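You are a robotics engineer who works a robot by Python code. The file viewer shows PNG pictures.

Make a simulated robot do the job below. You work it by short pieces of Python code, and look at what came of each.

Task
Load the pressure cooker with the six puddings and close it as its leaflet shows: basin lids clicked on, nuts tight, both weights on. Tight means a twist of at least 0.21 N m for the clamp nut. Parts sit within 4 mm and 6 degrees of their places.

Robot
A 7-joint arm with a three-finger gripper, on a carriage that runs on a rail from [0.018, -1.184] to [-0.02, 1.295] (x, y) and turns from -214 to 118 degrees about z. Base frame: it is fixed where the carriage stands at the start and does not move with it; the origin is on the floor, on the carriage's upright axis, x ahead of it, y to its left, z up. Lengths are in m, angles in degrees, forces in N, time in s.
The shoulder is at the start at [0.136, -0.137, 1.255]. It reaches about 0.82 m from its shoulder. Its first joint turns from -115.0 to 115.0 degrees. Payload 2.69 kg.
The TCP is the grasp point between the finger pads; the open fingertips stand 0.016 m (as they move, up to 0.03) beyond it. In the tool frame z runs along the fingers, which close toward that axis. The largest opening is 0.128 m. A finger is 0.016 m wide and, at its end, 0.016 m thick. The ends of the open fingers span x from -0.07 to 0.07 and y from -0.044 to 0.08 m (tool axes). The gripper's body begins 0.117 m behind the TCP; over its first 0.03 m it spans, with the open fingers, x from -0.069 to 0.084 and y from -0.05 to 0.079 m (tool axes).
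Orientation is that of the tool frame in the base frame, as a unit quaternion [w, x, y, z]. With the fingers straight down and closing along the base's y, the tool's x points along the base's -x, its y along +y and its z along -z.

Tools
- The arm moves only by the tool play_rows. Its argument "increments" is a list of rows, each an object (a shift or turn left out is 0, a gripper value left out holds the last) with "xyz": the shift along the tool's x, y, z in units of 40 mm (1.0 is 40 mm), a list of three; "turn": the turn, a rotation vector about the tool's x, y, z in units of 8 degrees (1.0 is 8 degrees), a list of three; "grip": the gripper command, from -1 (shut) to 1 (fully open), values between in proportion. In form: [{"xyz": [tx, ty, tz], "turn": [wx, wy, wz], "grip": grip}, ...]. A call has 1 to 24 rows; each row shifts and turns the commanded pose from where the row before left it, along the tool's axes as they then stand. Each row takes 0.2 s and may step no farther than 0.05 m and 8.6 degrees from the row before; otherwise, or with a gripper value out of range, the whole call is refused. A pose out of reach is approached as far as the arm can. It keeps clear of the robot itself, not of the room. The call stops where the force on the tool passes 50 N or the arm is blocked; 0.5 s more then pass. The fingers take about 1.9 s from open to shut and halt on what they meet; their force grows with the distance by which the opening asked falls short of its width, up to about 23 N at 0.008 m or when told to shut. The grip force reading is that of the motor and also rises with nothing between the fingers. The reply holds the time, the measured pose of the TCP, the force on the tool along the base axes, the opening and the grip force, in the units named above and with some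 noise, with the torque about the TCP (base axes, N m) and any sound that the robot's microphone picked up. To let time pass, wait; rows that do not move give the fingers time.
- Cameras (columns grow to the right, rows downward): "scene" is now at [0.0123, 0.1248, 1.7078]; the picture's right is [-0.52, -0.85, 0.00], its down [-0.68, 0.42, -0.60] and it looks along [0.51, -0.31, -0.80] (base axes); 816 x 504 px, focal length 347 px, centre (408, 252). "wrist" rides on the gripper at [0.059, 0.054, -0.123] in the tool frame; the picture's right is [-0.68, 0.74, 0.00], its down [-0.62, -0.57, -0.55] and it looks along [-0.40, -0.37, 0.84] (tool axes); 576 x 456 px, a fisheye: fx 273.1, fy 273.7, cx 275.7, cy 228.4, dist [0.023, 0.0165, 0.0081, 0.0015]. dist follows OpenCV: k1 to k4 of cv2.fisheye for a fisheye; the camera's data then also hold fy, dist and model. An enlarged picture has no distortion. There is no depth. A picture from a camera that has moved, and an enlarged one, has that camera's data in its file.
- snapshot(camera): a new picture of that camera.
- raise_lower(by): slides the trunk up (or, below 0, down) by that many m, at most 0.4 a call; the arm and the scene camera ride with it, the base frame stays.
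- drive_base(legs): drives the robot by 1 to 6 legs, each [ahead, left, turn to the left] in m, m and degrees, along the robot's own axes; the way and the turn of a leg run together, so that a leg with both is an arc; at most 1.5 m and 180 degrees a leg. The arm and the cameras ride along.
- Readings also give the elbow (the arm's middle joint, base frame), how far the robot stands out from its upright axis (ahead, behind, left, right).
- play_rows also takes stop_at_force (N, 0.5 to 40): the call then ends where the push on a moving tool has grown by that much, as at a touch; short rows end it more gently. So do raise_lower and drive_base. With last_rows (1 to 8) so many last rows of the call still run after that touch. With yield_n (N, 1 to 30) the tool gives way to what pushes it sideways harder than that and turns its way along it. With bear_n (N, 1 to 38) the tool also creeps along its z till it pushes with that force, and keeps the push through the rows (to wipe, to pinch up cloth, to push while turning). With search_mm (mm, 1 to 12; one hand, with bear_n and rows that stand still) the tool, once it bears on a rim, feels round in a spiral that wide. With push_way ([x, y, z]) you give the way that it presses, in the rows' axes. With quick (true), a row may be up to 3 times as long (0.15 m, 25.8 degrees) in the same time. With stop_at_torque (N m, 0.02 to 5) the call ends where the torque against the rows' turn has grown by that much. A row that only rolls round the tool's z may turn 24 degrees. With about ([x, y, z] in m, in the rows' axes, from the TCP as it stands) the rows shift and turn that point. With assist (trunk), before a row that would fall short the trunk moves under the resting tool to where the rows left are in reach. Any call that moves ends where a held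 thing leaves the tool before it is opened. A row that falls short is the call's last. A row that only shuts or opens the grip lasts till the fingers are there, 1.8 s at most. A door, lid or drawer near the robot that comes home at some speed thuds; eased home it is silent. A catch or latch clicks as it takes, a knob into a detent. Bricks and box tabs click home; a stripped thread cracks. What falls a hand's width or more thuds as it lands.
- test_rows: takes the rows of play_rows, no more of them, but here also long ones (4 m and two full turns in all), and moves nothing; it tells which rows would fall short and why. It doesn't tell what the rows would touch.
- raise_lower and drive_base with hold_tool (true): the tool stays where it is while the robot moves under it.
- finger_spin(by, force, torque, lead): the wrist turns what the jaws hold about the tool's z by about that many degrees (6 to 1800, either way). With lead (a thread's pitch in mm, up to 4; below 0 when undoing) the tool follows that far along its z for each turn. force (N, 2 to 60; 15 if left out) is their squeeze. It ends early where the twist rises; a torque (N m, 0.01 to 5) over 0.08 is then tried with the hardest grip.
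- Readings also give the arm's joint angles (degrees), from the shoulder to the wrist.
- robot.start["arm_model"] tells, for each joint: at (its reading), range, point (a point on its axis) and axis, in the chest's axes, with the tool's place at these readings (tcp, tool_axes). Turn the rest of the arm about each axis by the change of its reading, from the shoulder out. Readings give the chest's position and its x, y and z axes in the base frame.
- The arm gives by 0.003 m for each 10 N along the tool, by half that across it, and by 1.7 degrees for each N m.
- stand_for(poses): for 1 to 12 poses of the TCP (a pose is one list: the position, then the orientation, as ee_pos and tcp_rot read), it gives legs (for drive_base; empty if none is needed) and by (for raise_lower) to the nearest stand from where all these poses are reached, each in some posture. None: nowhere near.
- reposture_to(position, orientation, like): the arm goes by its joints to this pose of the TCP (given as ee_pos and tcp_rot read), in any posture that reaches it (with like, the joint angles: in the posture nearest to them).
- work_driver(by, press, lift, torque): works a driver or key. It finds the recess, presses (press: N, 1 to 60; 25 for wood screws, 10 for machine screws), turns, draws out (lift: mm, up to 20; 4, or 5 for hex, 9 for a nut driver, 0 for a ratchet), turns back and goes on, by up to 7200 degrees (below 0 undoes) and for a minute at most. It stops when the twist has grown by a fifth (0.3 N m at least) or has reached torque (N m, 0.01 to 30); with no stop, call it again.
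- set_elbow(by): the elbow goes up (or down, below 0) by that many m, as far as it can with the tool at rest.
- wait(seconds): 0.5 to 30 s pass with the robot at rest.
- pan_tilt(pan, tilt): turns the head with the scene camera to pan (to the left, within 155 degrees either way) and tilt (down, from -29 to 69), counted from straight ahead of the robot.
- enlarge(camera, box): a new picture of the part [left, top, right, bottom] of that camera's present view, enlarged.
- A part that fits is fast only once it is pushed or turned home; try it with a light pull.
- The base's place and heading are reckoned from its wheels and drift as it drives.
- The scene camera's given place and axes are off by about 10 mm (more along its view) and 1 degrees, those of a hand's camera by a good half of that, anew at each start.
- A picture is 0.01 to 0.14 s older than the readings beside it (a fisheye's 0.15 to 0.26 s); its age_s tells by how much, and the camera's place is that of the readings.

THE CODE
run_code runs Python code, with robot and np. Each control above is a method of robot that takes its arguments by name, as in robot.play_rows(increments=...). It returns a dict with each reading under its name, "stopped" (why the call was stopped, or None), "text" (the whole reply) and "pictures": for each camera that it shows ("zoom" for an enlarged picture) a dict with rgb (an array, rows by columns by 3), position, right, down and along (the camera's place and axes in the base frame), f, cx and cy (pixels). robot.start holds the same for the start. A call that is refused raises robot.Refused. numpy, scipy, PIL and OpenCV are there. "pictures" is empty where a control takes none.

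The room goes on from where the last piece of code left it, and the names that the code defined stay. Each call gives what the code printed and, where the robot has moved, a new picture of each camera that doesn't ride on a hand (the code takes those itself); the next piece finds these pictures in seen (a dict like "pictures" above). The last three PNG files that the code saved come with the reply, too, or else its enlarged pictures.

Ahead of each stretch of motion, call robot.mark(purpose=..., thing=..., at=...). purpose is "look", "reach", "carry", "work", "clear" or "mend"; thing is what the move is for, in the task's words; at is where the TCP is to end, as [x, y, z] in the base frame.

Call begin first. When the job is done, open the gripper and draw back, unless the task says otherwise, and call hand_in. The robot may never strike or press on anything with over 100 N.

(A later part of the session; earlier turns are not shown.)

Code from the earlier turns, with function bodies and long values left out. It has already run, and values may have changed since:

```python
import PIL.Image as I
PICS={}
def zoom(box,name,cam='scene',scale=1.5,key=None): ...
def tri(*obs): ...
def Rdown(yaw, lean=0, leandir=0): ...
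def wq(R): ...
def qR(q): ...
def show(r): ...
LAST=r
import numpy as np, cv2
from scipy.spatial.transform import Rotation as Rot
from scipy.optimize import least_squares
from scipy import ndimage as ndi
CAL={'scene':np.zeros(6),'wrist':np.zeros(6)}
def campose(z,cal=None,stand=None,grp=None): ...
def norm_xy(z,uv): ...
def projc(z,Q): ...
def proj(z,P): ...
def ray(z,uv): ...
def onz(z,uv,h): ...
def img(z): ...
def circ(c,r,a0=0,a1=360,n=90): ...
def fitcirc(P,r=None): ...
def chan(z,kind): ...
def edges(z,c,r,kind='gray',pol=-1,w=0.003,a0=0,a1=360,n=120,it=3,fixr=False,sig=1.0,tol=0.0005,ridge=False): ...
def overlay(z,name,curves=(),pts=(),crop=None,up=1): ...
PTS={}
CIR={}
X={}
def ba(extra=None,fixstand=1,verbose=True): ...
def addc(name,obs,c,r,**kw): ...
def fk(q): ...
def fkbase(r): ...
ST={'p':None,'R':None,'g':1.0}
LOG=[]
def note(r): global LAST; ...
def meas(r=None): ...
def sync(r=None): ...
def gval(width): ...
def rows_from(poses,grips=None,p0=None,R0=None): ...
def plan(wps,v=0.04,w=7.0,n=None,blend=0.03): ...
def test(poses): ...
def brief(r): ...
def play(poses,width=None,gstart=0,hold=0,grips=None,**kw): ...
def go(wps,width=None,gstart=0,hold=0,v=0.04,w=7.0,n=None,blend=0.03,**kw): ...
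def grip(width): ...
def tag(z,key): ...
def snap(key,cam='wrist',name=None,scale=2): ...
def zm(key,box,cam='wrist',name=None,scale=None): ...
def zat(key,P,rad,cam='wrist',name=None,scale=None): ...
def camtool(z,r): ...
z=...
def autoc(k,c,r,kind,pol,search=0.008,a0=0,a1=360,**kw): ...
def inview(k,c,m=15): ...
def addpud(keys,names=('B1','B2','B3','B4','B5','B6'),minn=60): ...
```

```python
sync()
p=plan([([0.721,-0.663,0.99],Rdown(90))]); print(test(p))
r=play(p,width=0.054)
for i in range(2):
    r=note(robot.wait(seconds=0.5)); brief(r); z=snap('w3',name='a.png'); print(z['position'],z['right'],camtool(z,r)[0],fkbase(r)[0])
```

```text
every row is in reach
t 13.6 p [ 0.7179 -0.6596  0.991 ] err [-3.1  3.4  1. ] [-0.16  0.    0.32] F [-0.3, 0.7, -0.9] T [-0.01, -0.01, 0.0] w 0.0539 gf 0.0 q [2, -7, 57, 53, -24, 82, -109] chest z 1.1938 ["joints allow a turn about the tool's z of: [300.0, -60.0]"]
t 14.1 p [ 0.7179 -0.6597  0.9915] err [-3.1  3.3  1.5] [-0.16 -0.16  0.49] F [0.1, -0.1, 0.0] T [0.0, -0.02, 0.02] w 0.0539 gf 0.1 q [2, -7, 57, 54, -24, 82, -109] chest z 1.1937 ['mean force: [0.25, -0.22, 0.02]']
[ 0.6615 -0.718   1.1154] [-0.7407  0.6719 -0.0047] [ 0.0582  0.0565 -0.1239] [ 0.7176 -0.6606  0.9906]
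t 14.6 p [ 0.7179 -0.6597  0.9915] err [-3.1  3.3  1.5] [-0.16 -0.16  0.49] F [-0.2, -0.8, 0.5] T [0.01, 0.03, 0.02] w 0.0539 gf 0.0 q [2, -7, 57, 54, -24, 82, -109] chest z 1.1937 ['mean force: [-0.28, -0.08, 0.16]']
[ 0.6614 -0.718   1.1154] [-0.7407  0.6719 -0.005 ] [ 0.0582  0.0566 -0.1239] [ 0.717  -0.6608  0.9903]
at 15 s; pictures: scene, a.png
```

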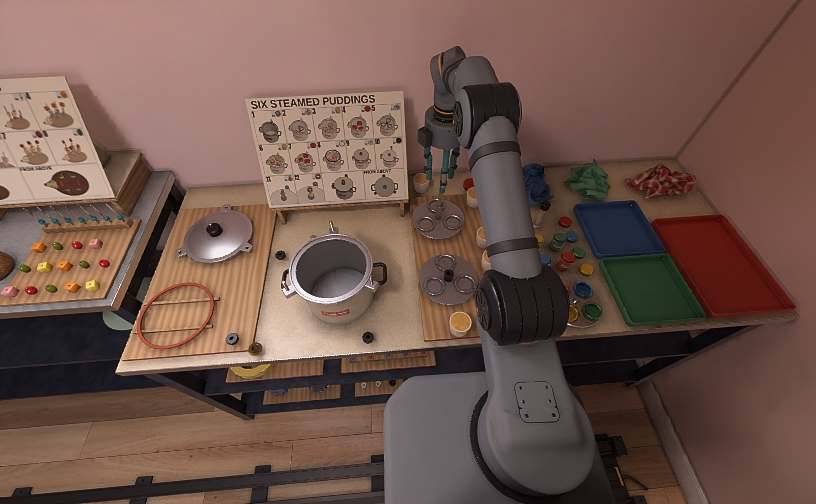

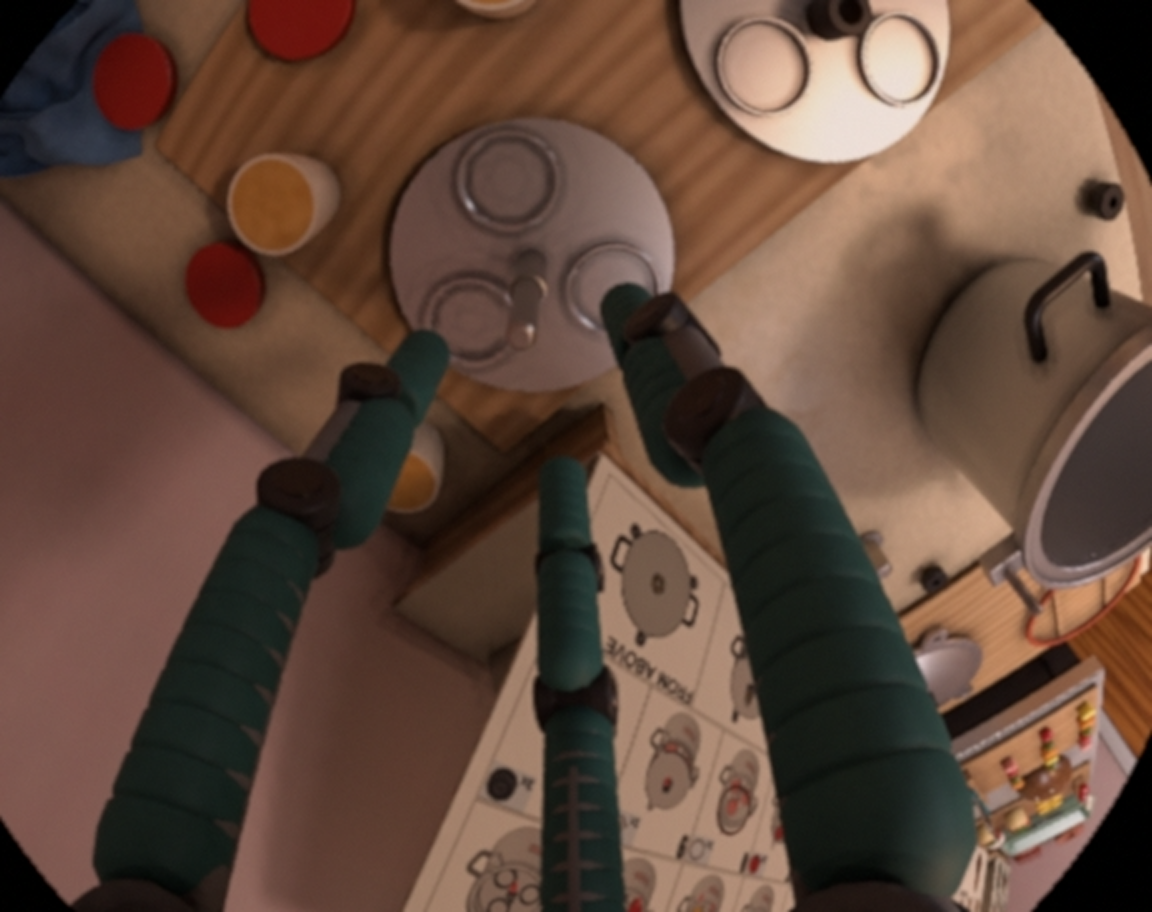

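```python
zm('w3a',[185,50,345,250],name='a.png')
zm('w3b',[80,50,230,270])
zm('w3c',[330,0,500,110])
zm('w3d',[440,100,576,320],name='b.png')
zm('s3a',[400,100,480,215],cam='scene',name='c.png')
zm('s3b',[270,215,400,335],cam='scene')
zm('s3c',[405,170,485,340],cam='scene');
```

```text
at 15 s; pictures: a.png, b.png, c.png
```

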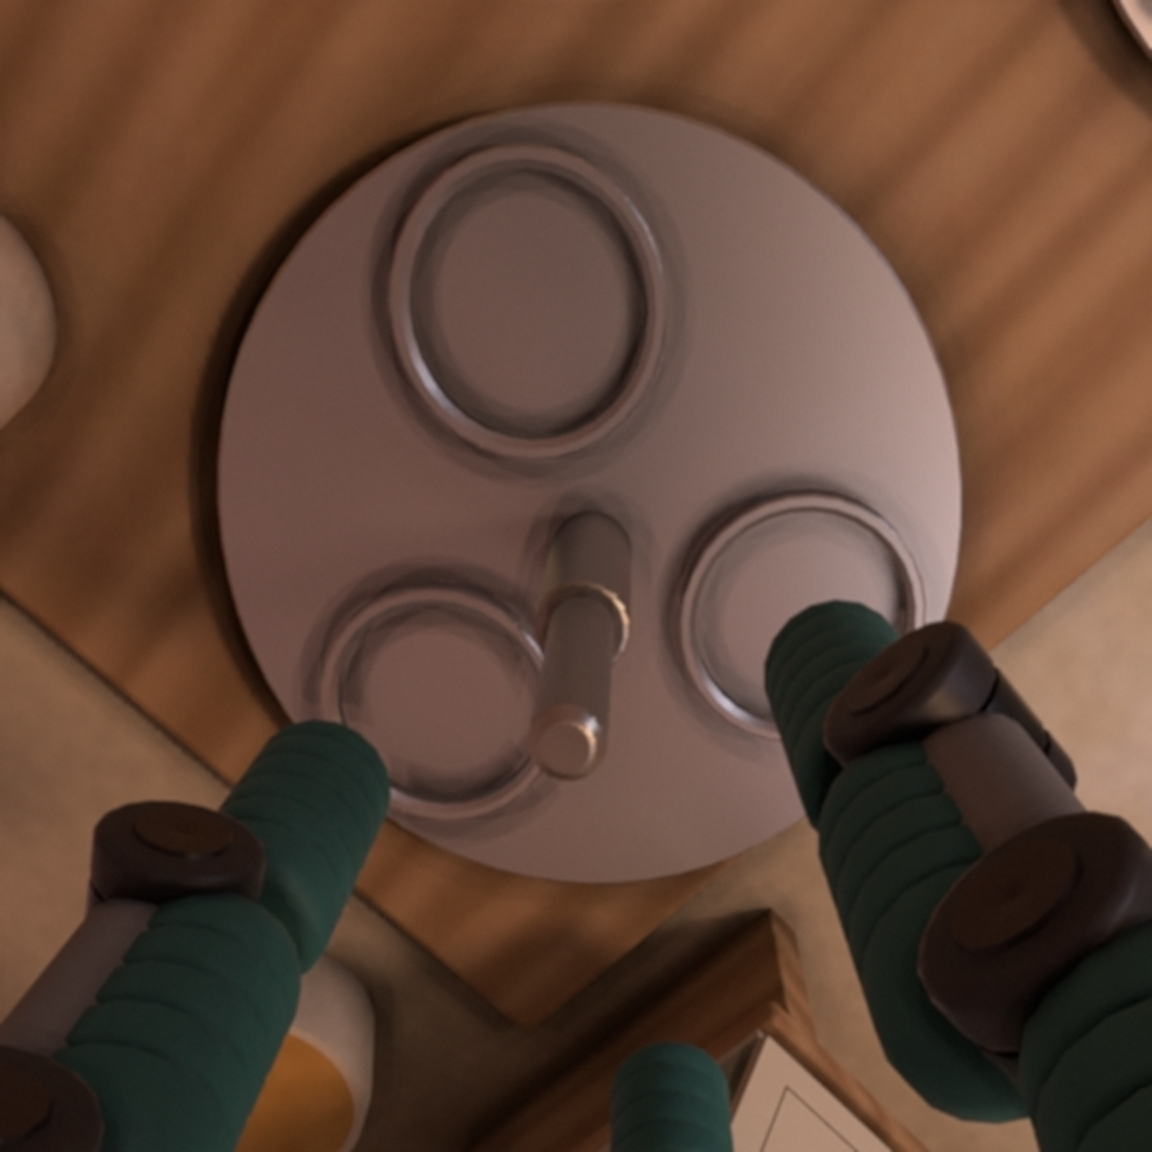

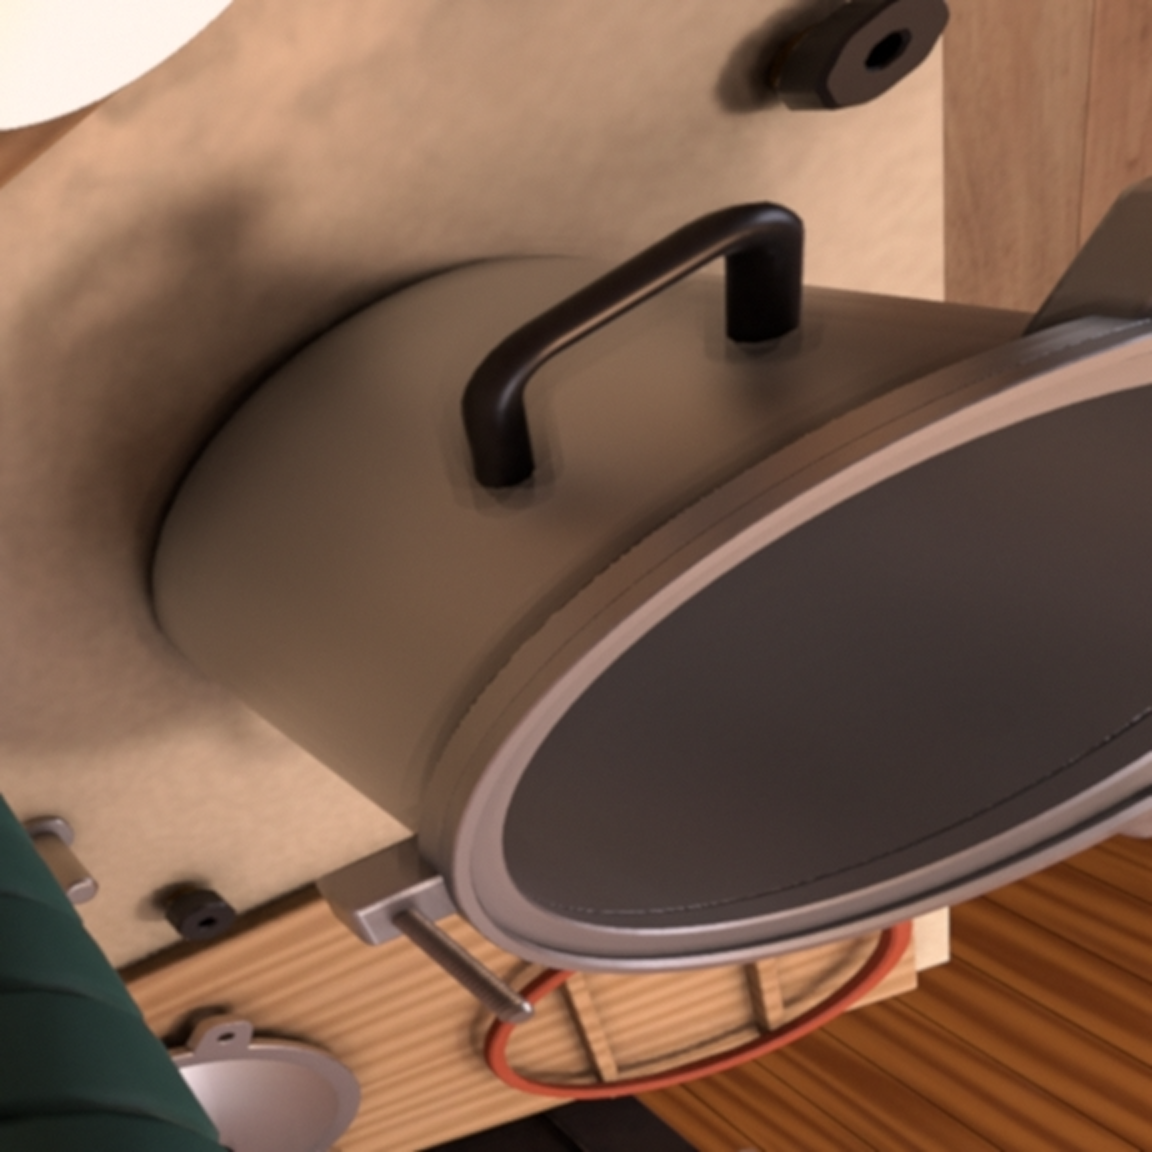

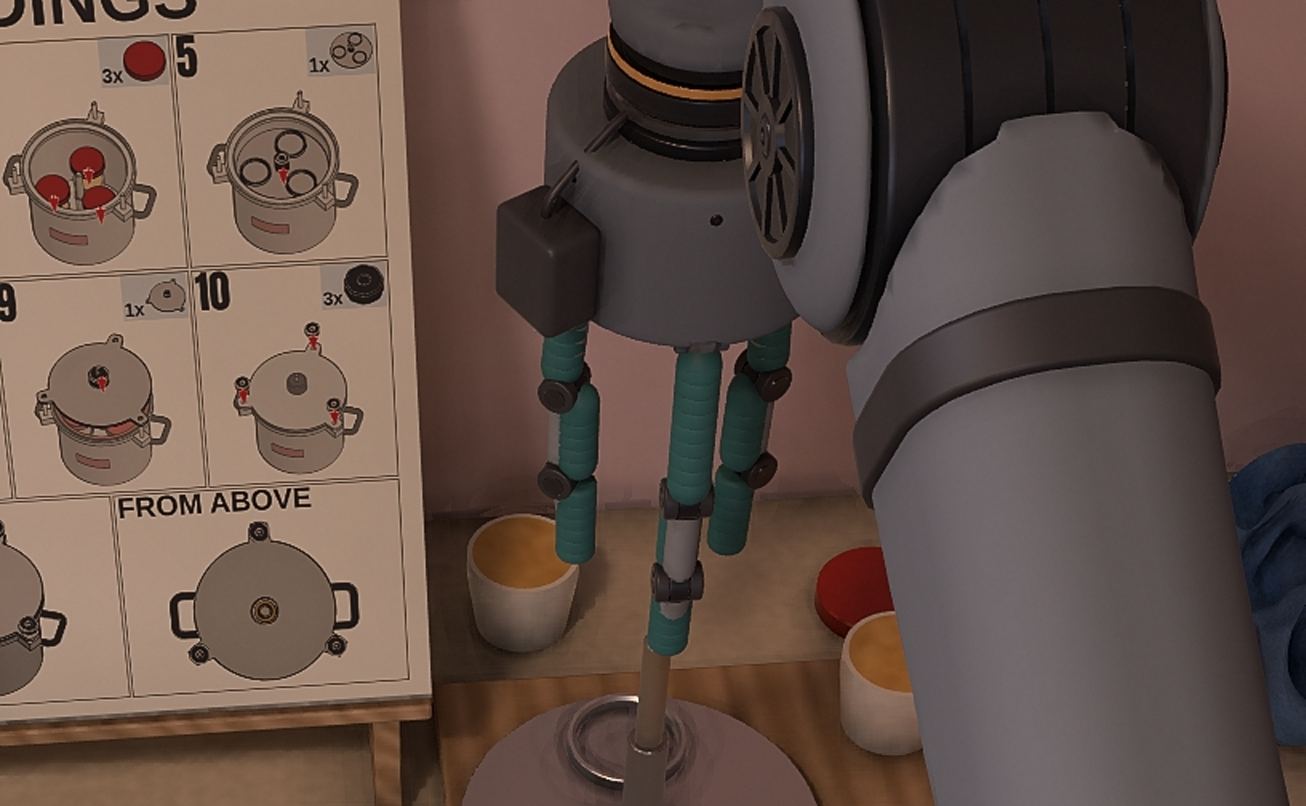

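```python
addpud(['w3b','s3a'],names=['B1','B2'])
PTS['post'].append(('w3a',(564,747),2))
PTS['lr2'].append(('w3a',(528,298),5)); PTS['lr3'].append(('w3a',(440,702),4)); PTS['lr1'].append(('w3a',(803,614),4))
PTS['studB'].append(('w3d',(525,1013),3)); PTS['lh2'].append(('w3d',(227,1036),2)); PTS['nutB'].append(('w3d',(207,921),2))
PTS['nutC']=[('w0b',(143,305),2),('w3d',(888,48),3),('s2a',(195,771),1.5)]
def extra(XX,cal):
    o=[]
    for g,s in [(['B2','B3','B4','B5','B6'],0.0003),(['studB','studL','studR'],0.0003),(['lr1','lr2','lr3'],0.0003),(['lh1','lh2','lh3'],0.0003),(['L3','L4','L5','L6'],0.0005),(['cornerL','cornerR'],0.0005),(['nutB','nutC'],0.0004)]:
        zs=np.array([XX[n][2] for n in g if n in XX])
        if len(zs): o+=list((zs-zs.mean())/s)
    return np.array(o)
for k in ['s1f','w3a','s3c']:
    c,r,E,m,s=autoc(k,[0.722,-0.663,0.806],0.0815,'orange',+1,search=0.008); print(k,c,r,len(E),m,s)
ba(extra)
p,R=meas()
for n,o in [('low knuckle disc',(('s3a',(762,470)),('w3a',(183,829)))),('up knuckle disc',(('s3a',(773,383)),('w3',(297,481))))]:
    P,e=tri(*o); t=R.inv().apply(P-p); u=np.array([np.cos(np.radians(-30)),np.sin(np.radians(-30)),0]); v=np.array([-u[1],u[0],0]); print(n,t,e,'rad',t@u,'tang',t@v)
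    u=np.array([np.cos(np.radians(-150)),np.sin(np.radians(-150)),0]); v=np.array([-u[1],u[0],0]); print('   alt rad',t@u,'tang',t@v)
```

```text
B1 w3b [-2.  -1.1  0. ] 23.92 62 0.067 8.0 True
B1 s3a [-0.8 -0.1  0. ] 24.22 94 0.07 12.9 True
B2 w3b [-2.2  0.5  0. ] 23.9 120 0.034 15.0 True
B2 s3a [-0.7  0.1  0. ] 24.14 71 0.099 7.9 True
s1f [ 0.7216 -0.6631  0.806 ] 0.08200763442530216 101 0.0001837381335518251 14.550729099886675
w3a [ 0.7201 -0.6631  0.806 ] 0.08147008424706573 98 9.776294871065294e-05 11.931510541244378
s3c [ 0.7207 -0.6632  0.806 ] 0.08204958922307293 104 0.00027097649981638883 14.043973024107716
cost 110.12397879820584 1024
scene [ 0.87 -0.1   0.6 ] [  2.9   6.1 -20.6] sd [0.07 0.15 0.19] [1.8 3.4 5.6]
wrist [-0.01  0.08  0.43] [4.6 3.2 6.8] sd [0.06 0.16 0.2 ] [2.1 3.3 5. ]
stand 0 [ 0.0013 -0.0053 -0.0004]
studB [ 0.591  -0.3679  0.9657] sd [1.9 1.7 5.8] s0a:0.5 s1c:0.4 w3d:0.8
studL [ 0.4221 -0.2732  0.9657] sd [1.6 1.7 5.8] s0a:0.0 s1c:0.1
studR [ 0.4246 -0.4674  0.9657] sd [1.3 1.1 5.8] s0a:0.4 s1c:0.2 w0b:1.7
post [ 0.7195 -0.6644  0.9225] sd [2.4 2.1 5.9] s0b:0.5 s1a:0.2 w0a:0.6 w2b:1.8 w3a:0.1
hub [ 0.501  -0.6679  0.8299] sd [1.8 1.6 6.2] s0b:0.5 s1b:0.3
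lh1 [0.6403 0.1047 0.8081] sd [3.4 3.5 6.1] s0c:0.2 s1e:0.4 w0c:1.5
lh2 [ 0.6432 -0.0892  0.808 ] sd [2.8 2.7 6.1] s0c:0.3 s1e:0.3 w0c:0.6 w3d:0.5
lh3 [0.8099 0.0102 0.8081] sd [3.8 3.4 6.1] s0c:0.3 s1e:0.4 w0c:0.9
vent [0.6963 0.0085 0.8598] sd [3.5 3.2 6.2] s0c:0.1 s1e:0.2 w0c:0.3
nutA [ 0.3611 -0.1082  0.8125] sd [2.1 2.3 6.2] s0c:0.1 s1e:0.3 w0c:0.7
nutB [ 0.6184 -0.1866  0.8   ] sd [2.4 2.3 6.1] s0a:0.3 s1c:0.4 w3d:0.2
weight [ 0.6594 -0.2849  0.821 ] sd [2.5 2.1 6.1] s0a:0.2 s1c:0.2
wring [ 0.336  -0.1674  0.8009] sd [1.9 2.1 6.2] s0c:0.5 s1e:1.1 w0c:1.8
L1 [ 0.875  -0.7999  0.7929] sd [3.8 3.3 6.4] s0b:0.1 s1a:0.1
L2 [ 0.8079 -0.9328  0.7951] sd [3.6 3.6 6.4] s0b:0.2 s1a:0.1
L3 [ 0.7057 -0.8625  0.8029] sd [2.8 2.7 6.1] s0b:1.0 s1a:0.3
L4 [ 0.5475 -0.8771  0.8029] sd [2.4 2.4 6.1] s1b:0.1 w0a:0.6
L5 [ 0.4608 -0.8662  0.8028] sd [2.1 2.2 6.1] s1b:0.1 w0a:0.4
L6 [ 0.3789 -0.8677  0.8027] sd [2.  2.  6.1] s1b:0.1 w0a:2.4 w1:1.2
cornerR [ 0.3366 -0.902   0.7908] sd [2.  2.2 6.2] s1b:0.3 w0a:0.4 w2a:0.6
cornerL [ 0.3316 -0.5871  0.7906] sd [1.2 1.1 6.1] s1b:0.7 w0a:1.4 w2a:0.4
lr1 [ 0.6938 -0.6229  0.812 ] sd [2.3 2.  6. ] s0b:0.5 s1a:0.4 w0a:0.1 w3a:1.5
lr2 [ 0.6953 -0.7075  0.812 ] sd [2.4 2.2 6. ] s0b:0.7 s1a:0.1 w0a:0.4 w3a:1.6
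lr3 [ 0.7673 -0.6639  0.812 ] sd [2.6 2.4 6. ] s0b:0.5 s1a:0.2 w3a:1.0
ur1 [ 0.4761 -0.6266  0.8082] sd [1.7 1.4 6.2] s0b:0.3 s1b:0.1 w0a:0.4
ur3 [ 0.5494 -0.6672  0.8091] sd [2.  1.7 6.2] s0b:0.4 s1b:0.5 w0a:1.0
leafBR [ 0.751  -0.5739  0.8641] sd [2.8 2.2 6.1] s0b:0.7 s1d:0.7 w0a:2.0
nutC [ 0.3465 -0.4445  0.7999] sd [1.3 1.2 6.1] w0b:0.4 w3d:0.9 s2a:0.6
B1 [ 0.8758 -0.6253  0.8269  0.0241] sd [3.  2.6 6.  0.1] s1a:0.1 s2a:0.1 w3b:0.1 s3a:0.1
B2 [ 0.785  -0.7893  0.8397  0.024 ] sd [2.8 2.7 6.  0.1] s0b:0.1 s1a:0.1 s2a:0.1 w2b:0.3 w3b:0.0 s3a:0.1
B3 [ 0.6223 -0.7918  0.8397  0.024 ] sd [2.2 2.2 6.  0.1] s0b:0.1 s1a:0.2 s2a:0.1 w2a:0.2 w2b:0.1
B4 [ 0.541  -0.7931  0.8397  0.0238] sd [1.9 2.  6.  0.1] s0b:0.2 s1b:0.3 s2a:0.2 w0a:0.8 w2a:0.1 w2b:0.1
B5 [ 0.3783 -0.7956  0.8396  0.0239] sd [1.6 1.7 6.  0.1] s1b:0.3 s2a:0.2 w0a:0.6 w2a:0.1
B6 [ 0.3557 -0.676   0.8392  0.0239] sd [1.3 1.2 6.  0.1] s1b:0.2 s2a:0.1 w0a:0.4 w2a:0.1
grp {'s0': ([0.01, 0.03, 0.0], [-0.0, 0.0, -0.0]), 's1': ([0.02, -0.0, -0.03], [0.1, -0.1, -0.1]), 's10.90': ([-0.0, -0.02, 0.01], [-0.1, 0.1, 0.1]), 's14.60': ([-0.0, -0.01, 0.01], [-0.0, -0.0, 0.1]), 'w0': ([-0.02, 0.02, -0.02], [0.1, -0.0, -0.3]), 'w1': ([0.01, -0.01, -0.0], [0.1, 0.0, 0.0]), 'w10.90': ([0.01, -0.01, 0.02], [-0.1, -0.1, 0.4]), 'w14.60': ([-0.0, 0.02, -0.0], [0.0, 0.1, -0.2])}
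low knuckle disc [ 0.0408 -0.007  -0.0123] [0.001 0.001] rad 0.038826161095533746 tang 0.014318003687389159
   alt rad -0.031812835472525156 tang 0.026465439996464692
up knuckle disc [ 0.0415 -0.0125 -0.0488] [0.0009 0.0009] rad 0.042201767624643706 tang 0.009973810910685919
   alt rad -0.02973845743351827 tang 0.031560897392206154
at 15 s; pictures: none, as the robot has not moved
```

```python
from scipy.optimize import minimize
rt=np.array([-0.6756,0.7373,0.]); al=np.array([-0.4042,-0.3701,0.8364]); rt/=np.linalg.norm(rt); al/=np.linalg.norm(al); al-=rt*(al@rt); dn=np.cross(al,rt)
RCT=np.array([rt,dn,al]).T; PCT=np.array([0.059,0.054,-0.123]); print(RCT)
def cam_in_tool(c=None):
    c=CAL['wrist'] if c is None else c
    return PCT+RCT@c[3:], RCT@Rot.from_rotvec(c[:3]).as_matrix()
def toolpose(z):
    if isinstance(z,str): z=PICS[z]
    campose(z); R=z['R0']@RCT.T
    return np.array(z['position'])-R@PCT, Rot.from_matrix(R)
FAZ=np.radians([90,-30,-150])
def sdf_ray(o,D,c,Rf,zt,rc):
    # min over the ray of the rounded cylinder's distance
    t0=((np.r_[c,zt-0.01]-o)@D.T)
    T=t0[:,None]+np.linspace(-0.025,0.025,251)[None]
    P=o+D[:,None,:]*T[...,None]
    a=np.hypot(P[...,0]-c[0],P[...,1]-c[1])-(Rf-rc); b=P[...,2]-(zt-rc)
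    s=np.hypot(np.maximum(a,0),np.maximum(b,0))+np.minimum(np.maximum(a,b),0)-rc
    j=s.argmin(1); i=np.arange(len(D)); return s[i,j],P[i,j,2]
def tealedge(k):
    a=ndi.gaussian_filter(img(k).astype(float),(1,1,0)); g=(a[...,1]-a[...,0])
    cs,_=cv2.findContours((g>2).astype(np.uint8),cv2.RETR_LIST,cv2.CHAIN_APPROX_NONE)
    P=np.vstack([c[:,0] for c in cs if len(c)>60]).astype(float)
    gy,gx=np.gradient(ndi.gaussian_filter(g,1.0)); n=np.stack([ndi.map_coordinates(gx,P.T[::-1],order=1),ndi.map_coordinates(gy,P.T[::-1],order=1)],1); m=np.linalg.norm(n,axis=1); n/=m[:,None]+1e-9
    o=np.linspace(-4,4,33); S=P[:,None]+n[:,None]*o[None,:,None]
    V=ndi.map_coordinates(g,[S[...,1],S[...,0]],order=1,mode='nearest'); lo=V[:,0]; hi=V[:,-1]
    f=((V-lo[:,None])/(hi-lo+1e-6)[:,None]).clip(0,1).mean(1)
    P=P+n*((0.5-f)*8)[:,None]
    return P[(hi-lo>25)&(lo<-8)]
PICS['w1']['scale']=2; PICS['w1'].pop('big',None); PTS['L6']=[o if o[0]!='w1' else ('w1',(948.5,197.5),3) for o in PTS['L6']]
PICS['w0']['scale']=2; PICS['w0'].pop('big',None)
FO=[('w0',0.1281,0.016),('w1',0.1281,0.016),('w2',0.0902,0.026),('w3',0.0539,0.03),('w3a',0.0539,0.03),('w2a',0.0902,0.026),('w2b',0.0902,0.026),('w0a',0.1281,0.016)]
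ED={k:tealedge(k) for k,_,_ in FO}
WS=[0.1281,0.0902,0.0539]
def fres(c,par,sel):
    o,Rc=cam_in_tool(c); out=[]
    for (k,wd,i),D in sel.items():
        rho=wd/2+par[0]; s,_=sdf_ray(o,D@Rc.T,rho*np.array([np.cos(FAZ[i]),np.sin(FAZ[i])]),par[1],par[3+WS.index(wd)],par[2]); out.append(s)
    return np.concatenate(out)
def select(c,par,tol):
    o,Rc=cam_in_tool(c); sel={};uvs={}
    for k,wd,_ in FO:
        D=norm_xy(PICS[k],ED[k])
        for i in range(3):
            rho=wd/2+par[0]; zt=par[3+WS.index(wd)]
            s,zz=sdf_ray(o,D@Rc.T,rho*np.array([np.cos(FAZ[i]),np.sin(FAZ[i])]),par[1],zt,par[2])
            m=np.where((np.abs(s)<tol)&(zz>zt-0.02))[0]
            if len(m)>15: m=m[np.linspace(0,len(m)-1,min(len(m),30)).astype(int)]; sel[k,wd,i]=D[m]; uvs[k,i]=ED[k][m]
    return sel,uvs
c=CAL['wrist'].copy(); par=np.array([0.008,0.008,0.004,0.016,0.026,0.03])
for tol in [0.005,0.003,0.0012,0.0006]:
    sel,uvs=select(c,par,tol)
    f=lambda x:np.r_[fres(x[:6],x[6:],sel)/0.0003,(x[9]-0.016)/0.0005,(x[:6]-CAL['wrist'])/np.array([.01,.01,.01,.01,.01,.01])]
    s=least_squares(f,np.r_[c,par],x_scale=0.001,loss='soft_l1',diff_step=None,max_nfev=15); c,par=s.x[:6],s.x[6:]
    print(tol,np.degrees(c[:3]),c[3:]*1000,par*1000,np.median(np.abs(s.fun))*0.3,cam_in_tool(c)[0])
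print('BA',np.degrees(CAL['wrist'][:3]),CAL['wrist'][3:]*1000,cam_in_tool()[0])
overlay('w3','a.png',pts=[uvs[k] for k in uvs if k[0]=='w3'],crop=[330,230,750,600],up=2);
```

```text
[[-0.6756 -0.6167 -0.4041]
 [ 0.7373 -0.5651 -0.3703]
 [ 0.     -0.5481  0.8364]]
0.005 [ 0.3191 -0.8578  0.2501] [6.3054 7.9078 6.0199] [ 7.722   7.3178  4.5831 16.0105 25.8293 29.5899] 0.2100478892923079 [ 0.0474  0.052  -0.1223]
0.003 [ 0.0201 -1.1566  0.1323] [7.2034 6.6172 6.8382] [ 7.6372  7.3213  3.6297 16.0026 25.7368 29.3869] 0.19854515588521887 [ 0.0473  0.053  -0.1209]
0.0012 [ 0.0358 -1.1865  0.127 ] [7.2922 6.738  6.6715] [ 7.6592  7.3267  3.8505 16.0074 25.7654 29.4525] 0.1945124885893428 [ 0.0472  0.0531 -0.1211]
0.0006 [-0.2122 -1.2647  0.0546] [7.5309 5.6562 7.1087] [ 7.7081  7.3339  3.0055 16.0021 25.7498 29.4173] 0.19209214746990308 [ 0.0476  0.0537 -0.1202]
BA [-0.0104  0.0782  0.4314] [4.6209 3.1922 6.8421] [ 0.0511  0.0531 -0.119 ]
at 15 s; pictures: a.png
```

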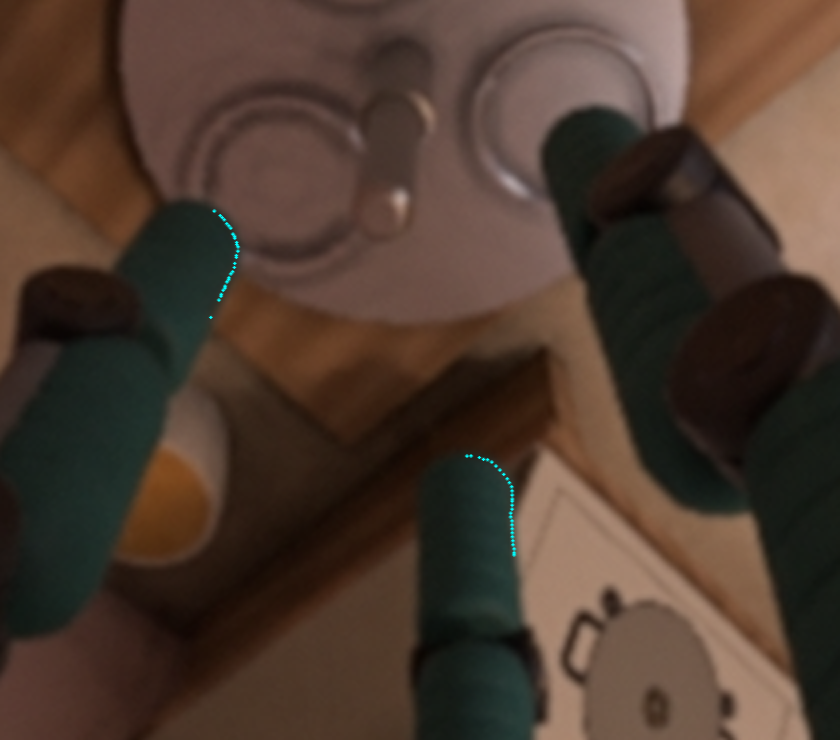

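```python
def tealedge(k):
    a=ndi.gaussian_filter(img(k).astype(float),(1,1,0)); g=(a[...,1]-a[...,0])
    cs,_=cv2.findContours((g>1).astype(np.uint8),cv2.RETR_LIST,cv2.CHAIN_APPROX_NONE)
    P=np.vstack([c[:,0] for c in cs if len(c)>60]).astype(float)
    gy,gx=np.gradient(ndi.gaussian_filter(g,2.0)); n=np.stack([ndi.map_coordinates(gx,P.T[::-1],order=1),ndi.map_coordinates(gy,P.T[::-1],order=1)],1); m=np.linalg.norm(n,axis=1); n/=m[:,None]+1e-9
    o=np.linspace(-7,7,57); S=P[:,None]+n[:,None]*o[None,:,None]
    lin=(img(k).astype(float)); V=np.stack([ndi.map_coordinates(lin[...,j],[S[...,1],S[...,0]],order=1,mode='nearest') for j in range(3)],-1)
    lo=V[:,:4].mean(1); hi=V[:,-4:].mean(1); d=hi-lo
    f=(((V-lo[:,None])*d[:,None]).sum(-1)/((d*d).sum(-1)[:,None]+1e-6)).clip(-0.2,1.2).mean(1)
    P=P+n*((0.5-f)*14)[:,None]
    return P[(np.linalg.norm(d,axis=1)>22)&(lo[:,0]>45)&(hi[:,1]>hi[:,0]+3)&(lo[:,1]<lo[:,0])]
ED={k:tealedge(k) for k,_,_ in FO}
c=CAL['wrist'].copy(); par=np.array([0.008,0.008,0.004,0.016,0.026,0.03])
for tol in [0.006,0.003,0.0015,0.001]:
    sel,uvs=select(c,par,tol)
    f=lambda x:np.r_[fres(x[:6],x[6:],sel)/0.0003,(x[9]-0.016)/0.0005,(x[:6]-CAL['wrist'])/np.array([.01,.01,.01,.01,.01,.01])]
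    s=least_squares(f,np.r_[c,par],x_scale=0.001,loss='soft_l1',max_nfev=15); c,par=s.x[:6],s.x[6:]
    print(tol,np.degrees(c[:3]),c[3:]*1000,par*1000,np.median(np.abs(s.fun))*0.3,cam_in_tool(c)[0])
a=overlay('w3',None,pts=[uvs[k] for k in uvs if k[0]=='w3'],crop=[330,230,750,600],up=2)
b=overlay('w0',None,pts=[uvs[k] for k in uvs if k[0]=='w0'],crop=[180,180,900,700],up=1.5)
I.fromarray(a).save('a.png');I.fromarray(b).save('b.png')
overlay('w3a','c.png',pts=[uvs[k] for k in uvs if k[0]=='w3a']);
```

```text
0.006 [0.205  0.1359 0.465 ] [3.4323 7.1282 5.8375] [ 8.1424  7.6164  3.0134 16.0092 26.1944 29.7582] 0.13385714366544546 [ 0.0499  0.0503 -0.122 ]
0.003 [-0.0222 -0.2329  0.3404] [4.5395 6.3507 6.1006] [ 8.0879  7.6641  2.9227 16.0084 26.1314 29.699 ] 0.11415852036812733 [ 0.0496  0.0515 -0.1214]
0.0015 [-0.0167 -0.2124  0.3458] [4.4781 6.3736 6.1225] [ 8.0828  7.6649  2.9232 16.0081 26.1154 29.6724] 0.1128020490170174 [ 0.0496  0.0514 -0.1214]
0.001 [-0.0139 -0.2354  0.3372] [4.5521 6.416  6.0406] [ 8.0909  7.6698  3.0283 16.0079 26.1288 29.6952] 0.11638923991456213 [ 0.0495  0.0515 -0.1215]
at 15 s; pictures: a.png, b.png, c.png
```

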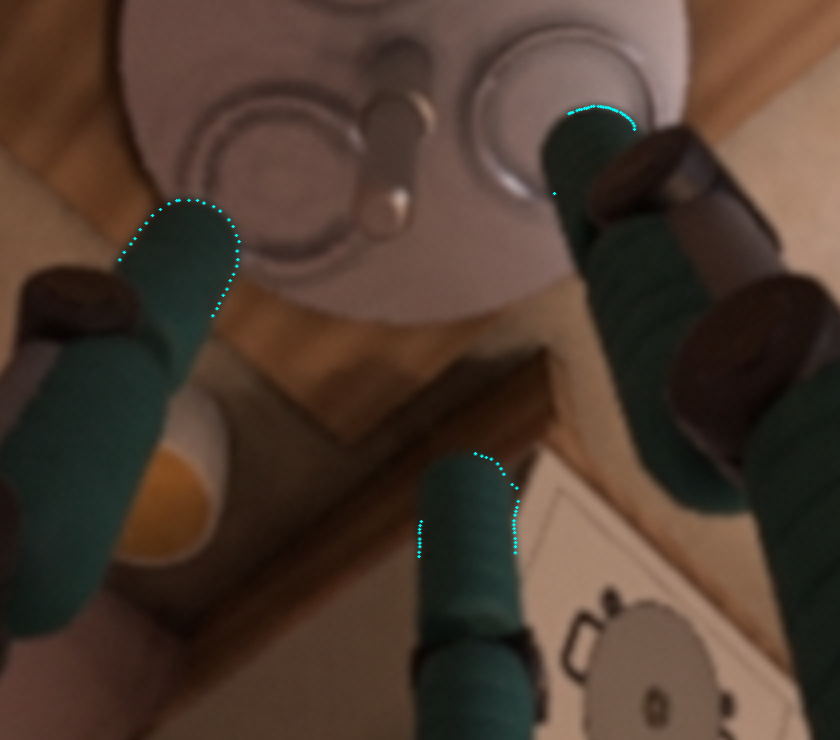

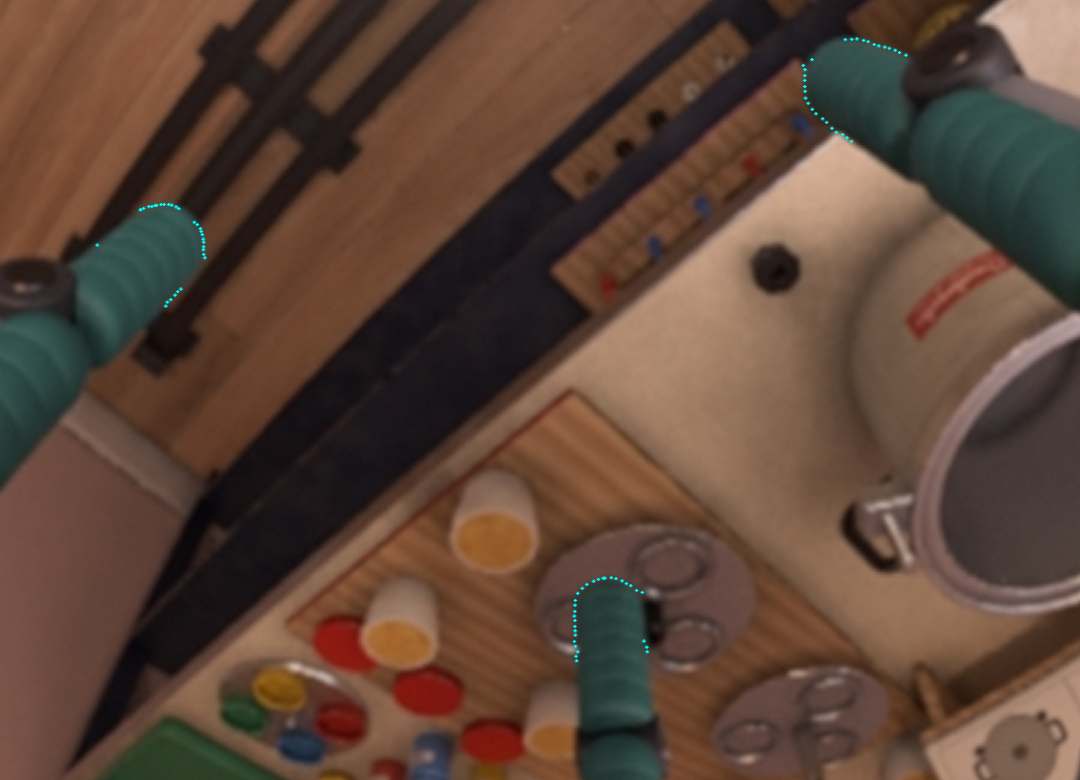

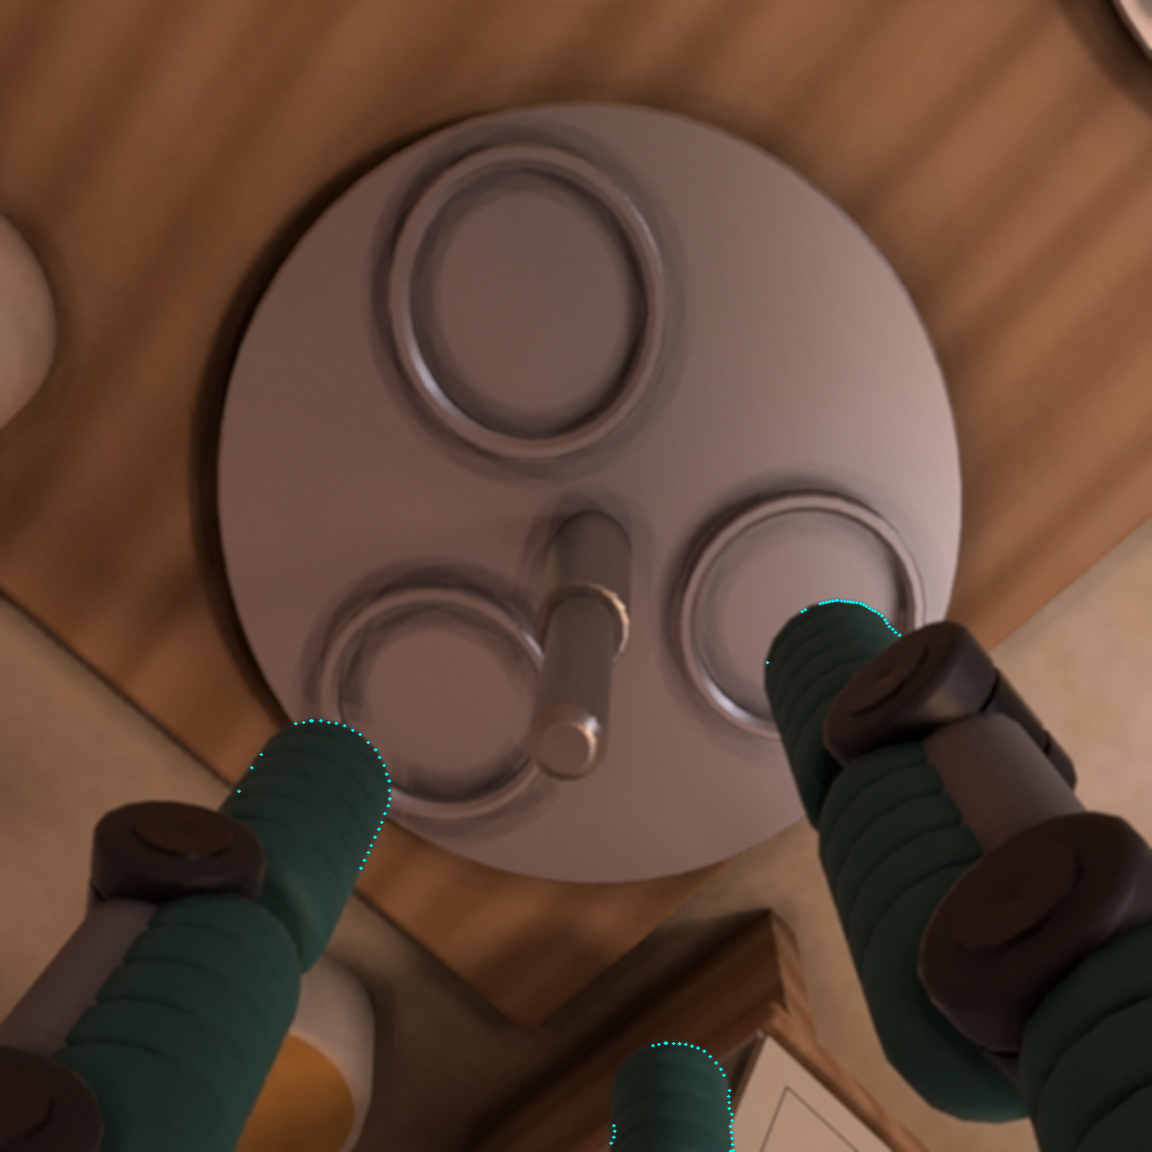

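```python
f=lambda x:np.r_[fres(x[:6],x[6:],sel)/0.0005,(x[9]-0.016)/0.0005,(x[:6]-CAL['wrist'])/np.array([.1,.1,.1,.1,.1,.1])]
s=least_squares(f,np.r_[c,par],x_scale=0.001,loss='soft_l1',max_nfev=15)
Cv=np.linalg.inv(s.jac.T@s.jac)[:6,:6]; FC=s.x[:6].copy(); FL=np.linalg.cholesky(np.linalg.inv(Cv)).T; print(FC,np.sqrt(np.diag(Cv)))
extra0=extra
def extra(XX,cal): return np.r_[extra0(XX,cal),FL@(cal['wrist']-FC)]
for n in ['lr1','lr2','lr3']: PTS[n]=[o for o in PTS[n] if o[0]!='w3a']
ba(extra); print(cam_in_tool())
def tipz(wd):  # fingertip beyond the TCP
    return float(np.polyval(np.polyfit([0.1281,0.0902,0.0539],[0.016,0.0261,0.0297],2),wd))
print([ (w,round(tipz(w),4)) for w in [0.01,0.02,0.03,0.05,0.07,0.08]])
print(toolpose('w3'),meas()[0])
```

```text
[-0.     -0.005   0.0057  0.0047  0.0065  0.0059] [0.0037 0.0053 0.002  0.0009 0.0011 0.0011]
cost 109.26333507492329 1021
scene [ 0.85 -0.11  0.59] [  2.6   3.1 -23.2] sd [0.07 0.07 0.07] [1.3 1.4 1.8]
wrist [0.01 0.06 0.42] [3.7 6.3 6.2] sd [0.06 0.08 0.04] [0.2 0.5 0.8]
stand 0 [ 0.0013 -0.0024 -0.0002]
studB [ 0.5935 -0.3668  0.9672] sd [0.9 1.1 1.3] s0a:0.6 s1c:0.3 w3d:1.1
studL [ 0.4242 -0.2719  0.9671] sd [0.9 1.3 1.3] s0a:0.0 s1c:0.0
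studR [ 0.4267 -0.4667  0.9671] sd [0.8 1.  1.3] s0a:0.4 s1c:0.2 w0b:1.7
post [ 0.7221 -0.6639  0.9241] sd [0.8 0.6 1.3] s0b:0.4 s1a:0.2 w0a:0.6 w2b:1.7 w3a:0.1
hub [ 0.5034 -0.6677  0.8311] sd [1.1 0.9 2. ] s0b:0.5 s1b:0.3
lh1 [0.6428 0.1072 0.809 ] sd [1.6 2.1 1.8] s0c:0.2 s1e:0.4 w0c:1.5
lh2 [ 0.6457 -0.0873  0.809 ] sd [1.3 1.7 1.7] s0c:0.2 s1e:0.3 w0c:0.7 w3d:0.4
lh3 [0.8129 0.0125 0.809 ] sd [1.8 2.  1.8] s0c:0.3 s1e:0.4 w0c:0.9
vent [0.699  0.0108 0.8609] sd [1.9 2.  2.3] s0c:0.1 s1e:0.2 w0c:0.3
nutA [ 0.3629 -0.1064  0.8135] sd [1.3 1.7 2.2] s0c:0.1 s1e:0.3 w0c:0.7
nutB [ 0.6209 -0.1849  0.801 ] sd [1.1 1.5 1.6] s0a:0.3 s1c:0.4 w3d:0.2
weight [ 0.6621 -0.2836  0.8221] sd [1.4 1.3 2. ] s0a:0.2 s1c:0.2
wring [ 0.3377 -0.1657  0.8018] sd [1.2 1.6 2.2] s0c:0.4 s1e:1.1 w0c:1.8
L1 [ 0.8783 -0.7999  0.7939] sd [2.2 1.4 2.5] s0b:0.1 s1a:0.1
L2 [ 0.811  -0.9332  0.7963] sd [2.1 1.5 2.5] s0b:0.2 s1a:0.1
L3 [ 0.7086 -0.8628  0.804 ] sd [1.3 1.  1.8] s0b:1.0 s1a:0.3
L4 [ 0.5499 -0.8775  0.804 ] sd [1.1 1.  1.8] s1b:0.1 w0a:0.6
L5 [ 0.4631 -0.8666  0.8039] sd [1.  1.  1.8] s1b:0.1 w0a:0.4
L6 [ 0.3809 -0.8681  0.8039] sd [0.9 0.9 1.8] s1b:0.1 w0a:2.4 w1:2.3
cornerR [ 0.3385 -0.9025  0.792 ] sd [0.7 0.8 1.7] s1b:0.2 w0a:0.4 w2a:0.5
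cornerL [ 0.3333 -0.5867  0.7918] sd [0.8 0.8 1.6] s1b:0.7 w0a:1.4 w2a:0.4
lr1 [ 0.6973 -0.6225  0.8126] sd [1.1 0.8 1.6] s0b:0.2 s1a:0.1 w0a:0.3
lr2 [ 0.6988 -0.7074  0.8126] sd [1.1 0.8 1.6] s0b:0.3 s1a:0.2 w0a:0.6
lr3 [ 0.7708 -0.6636  0.8126] sd [1.3 0.8 1.6] s0b:0.2 s1a:0.1
ur1 [ 0.4783 -0.6264  0.8093] sd [1.  0.9 1.9] s0b:0.3 s1b:0.1 w0a:0.4
ur3 [ 0.5518 -0.667   0.8102] sd [1.1 0.9 1.9] s0b:0.4 s1b:0.5 w0a:1.0
leafBR [ 0.754  -0.5734  0.8653] sd [1.6 1.  1.8] s0b:0.7 s1d:0.7 w0a:2.0
nutC [ 0.3482 -0.4437  0.8009] sd [1.  1.1 1.7] w0b:0.4 w3d:0.7 s2a:0.5
B1 [ 0.8788 -0.6248  0.8284  0.0242] sd [1.1 0.7 1.3 0.1] s1a:0.1 s2a:0.1 w3b:0.1 s3a:0.1
B2 [ 0.7881 -0.7893  0.841   0.0241] sd [0.8 0.5 1.2 0.1] s0b:0.1 s1a:0.1 s2a:0.1 w2b:0.3 w3b:0.1 s3a:0.1
B3 [ 0.625  -0.7919  0.8409  0.024 ] sd [0.6 0.5 1.2 0.1] s0b:0.1 s1a:0.2 s2a:0.1 w2a:0.2 w2b:0.1
B4 [ 0.5434 -0.7932  0.8409  0.0239] sd [0.5 0.5 1.2 0.1] s0b:0.2 s1b:0.3 s2a:0.2 w0a:0.8 w2a:0.1 w2b:0.1
B5 [ 0.3803 -0.7959  0.8408  0.0239] sd [0.5 0.5 1.3 0.1] s1b:0.3 s2a:0.2 w0a:0.6 w2a:0.1
B6 [ 0.3576 -0.6759  0.8405  0.024 ] sd [0.5 0.6 1.3 0.1] s1b:0.2 s2a:0.1 w0a:0.4 w2a:0.1
grp {'s0': ([-0.01, 0.04, -0.01], [-0.1, -0.1, -0.0]), 's1': ([0.02, -0.01, -0.02], [0.1, -0.0, -0.1]), 's10.90': ([0.01, -0.02, 0.02], [-0.1, 0.1, 0.1]), 's14.60': ([0.01, -0.01, 0.01], [-0.0, 0.0, 0.1]), 'w0': ([-0.03, 0.0, -0.0], [0.1, 0.0, -0.2]), 'w1': ([0.01, -0.01, 0.0], [0.0, 0.0, 0.0]), 'w10.90': ([0.04, -0.02, 0.05], [-0.3, 0.3, 0.3]), 'w14.60': ([-0.04, 0.01, 0.01], [0.2, -0.3, -0.2])}
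(array([ 0.0501,  0.0509, -0.1213]), array([[-0.6796, -0.6119, -0.4046],
       [ 0.7335, -0.5705, -0.3694],
       [-0.0048, -0.5478,  0.8366]]))
[(0.01, 0.0261), (0.02, 0.0277), (0.03, 0.0288), (0.05, 0.0297), (0.07, 0.0288), (0.08, 0.0277)]
(array([ 0.7158, -0.6589,  0.9927]), Rotation.from_matrix(array([[ 0.005 , -1.    ,  0.0058],
                            [-1.    , -0.005 , -0.001 ],
                            [ 0.0011, -0.0058, -1.    ]]))) [ 0.7179 -0.6597  0.9915]
at 15 s; pictures: none, as the robot has not moved
```

```python
src3=r'''
def now():
    z=snap('_now',scale=1); return toolpose(z)
def csync():
    ST['p'],ST['R']=now()
def ypr(R):
    zt=R.apply([0,0,1]); y=R.apply([0,1,0]); return np.round([np.degrees(np.arctan2(y[1],y[0]))-90,np.degrees(zt[0]),np.degrees(zt[1])],2)
def where(tag=''):
    p,R=now(); print(tag,'cam pose',p,'yaw,lean x,y',ypr(R),'err mm',((p-ST['p'])*1000).round(1),np.degrees((R*ST['R'].inv()).as_rotvec()).round(2)); return p,R
def settle(s=0.5):
    r=note(robot.wait(seconds=s)); return r
'''
open('mot2.py','w').write(src3); exec(src3)
csync()
r=go([([0.7221,-0.6639,0.965],Rdown(90)),([0.7221,-0.6639,0.921],Rdown(90))],width=0.032,v=0.02,blend=0.01)
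where(); settle(); where()
zat('w4a',[0.7221,-0.6639,0.90],0.05,name='a.png');
```

```text
t 16.0 p [ 0.7247 -0.6644  0.9206] err [ 2.6 -0.5 -0.4] [-0.16  0.16 -0.16] F [0.8, -0.6, 0.2] T [0.0, 0.0, 0.01] w 0.0322 gf 0.1 q [2, -6, 66, 51, -21, 74, -106] chest z 1.1938 ["joints allow a turn about the tool's z of: [300.0, -60.0]"]
 cam pose [ 0.7228 -0.6638  0.9208] yaw,lean x,y [89.84 -0.34  0.01] err mm [ 0.7  0.1 -0.2] [ 0.01  0.34 -0.16]
 cam pose [ 0.7229 -0.6639  0.921 ] yaw,lean x,y [89.84 -0.31  0.01] err mm [ 0.8 -0.   0. ] [ 0.01  0.31 -0.16]
at 16 s; pictures: scene, a.png
```

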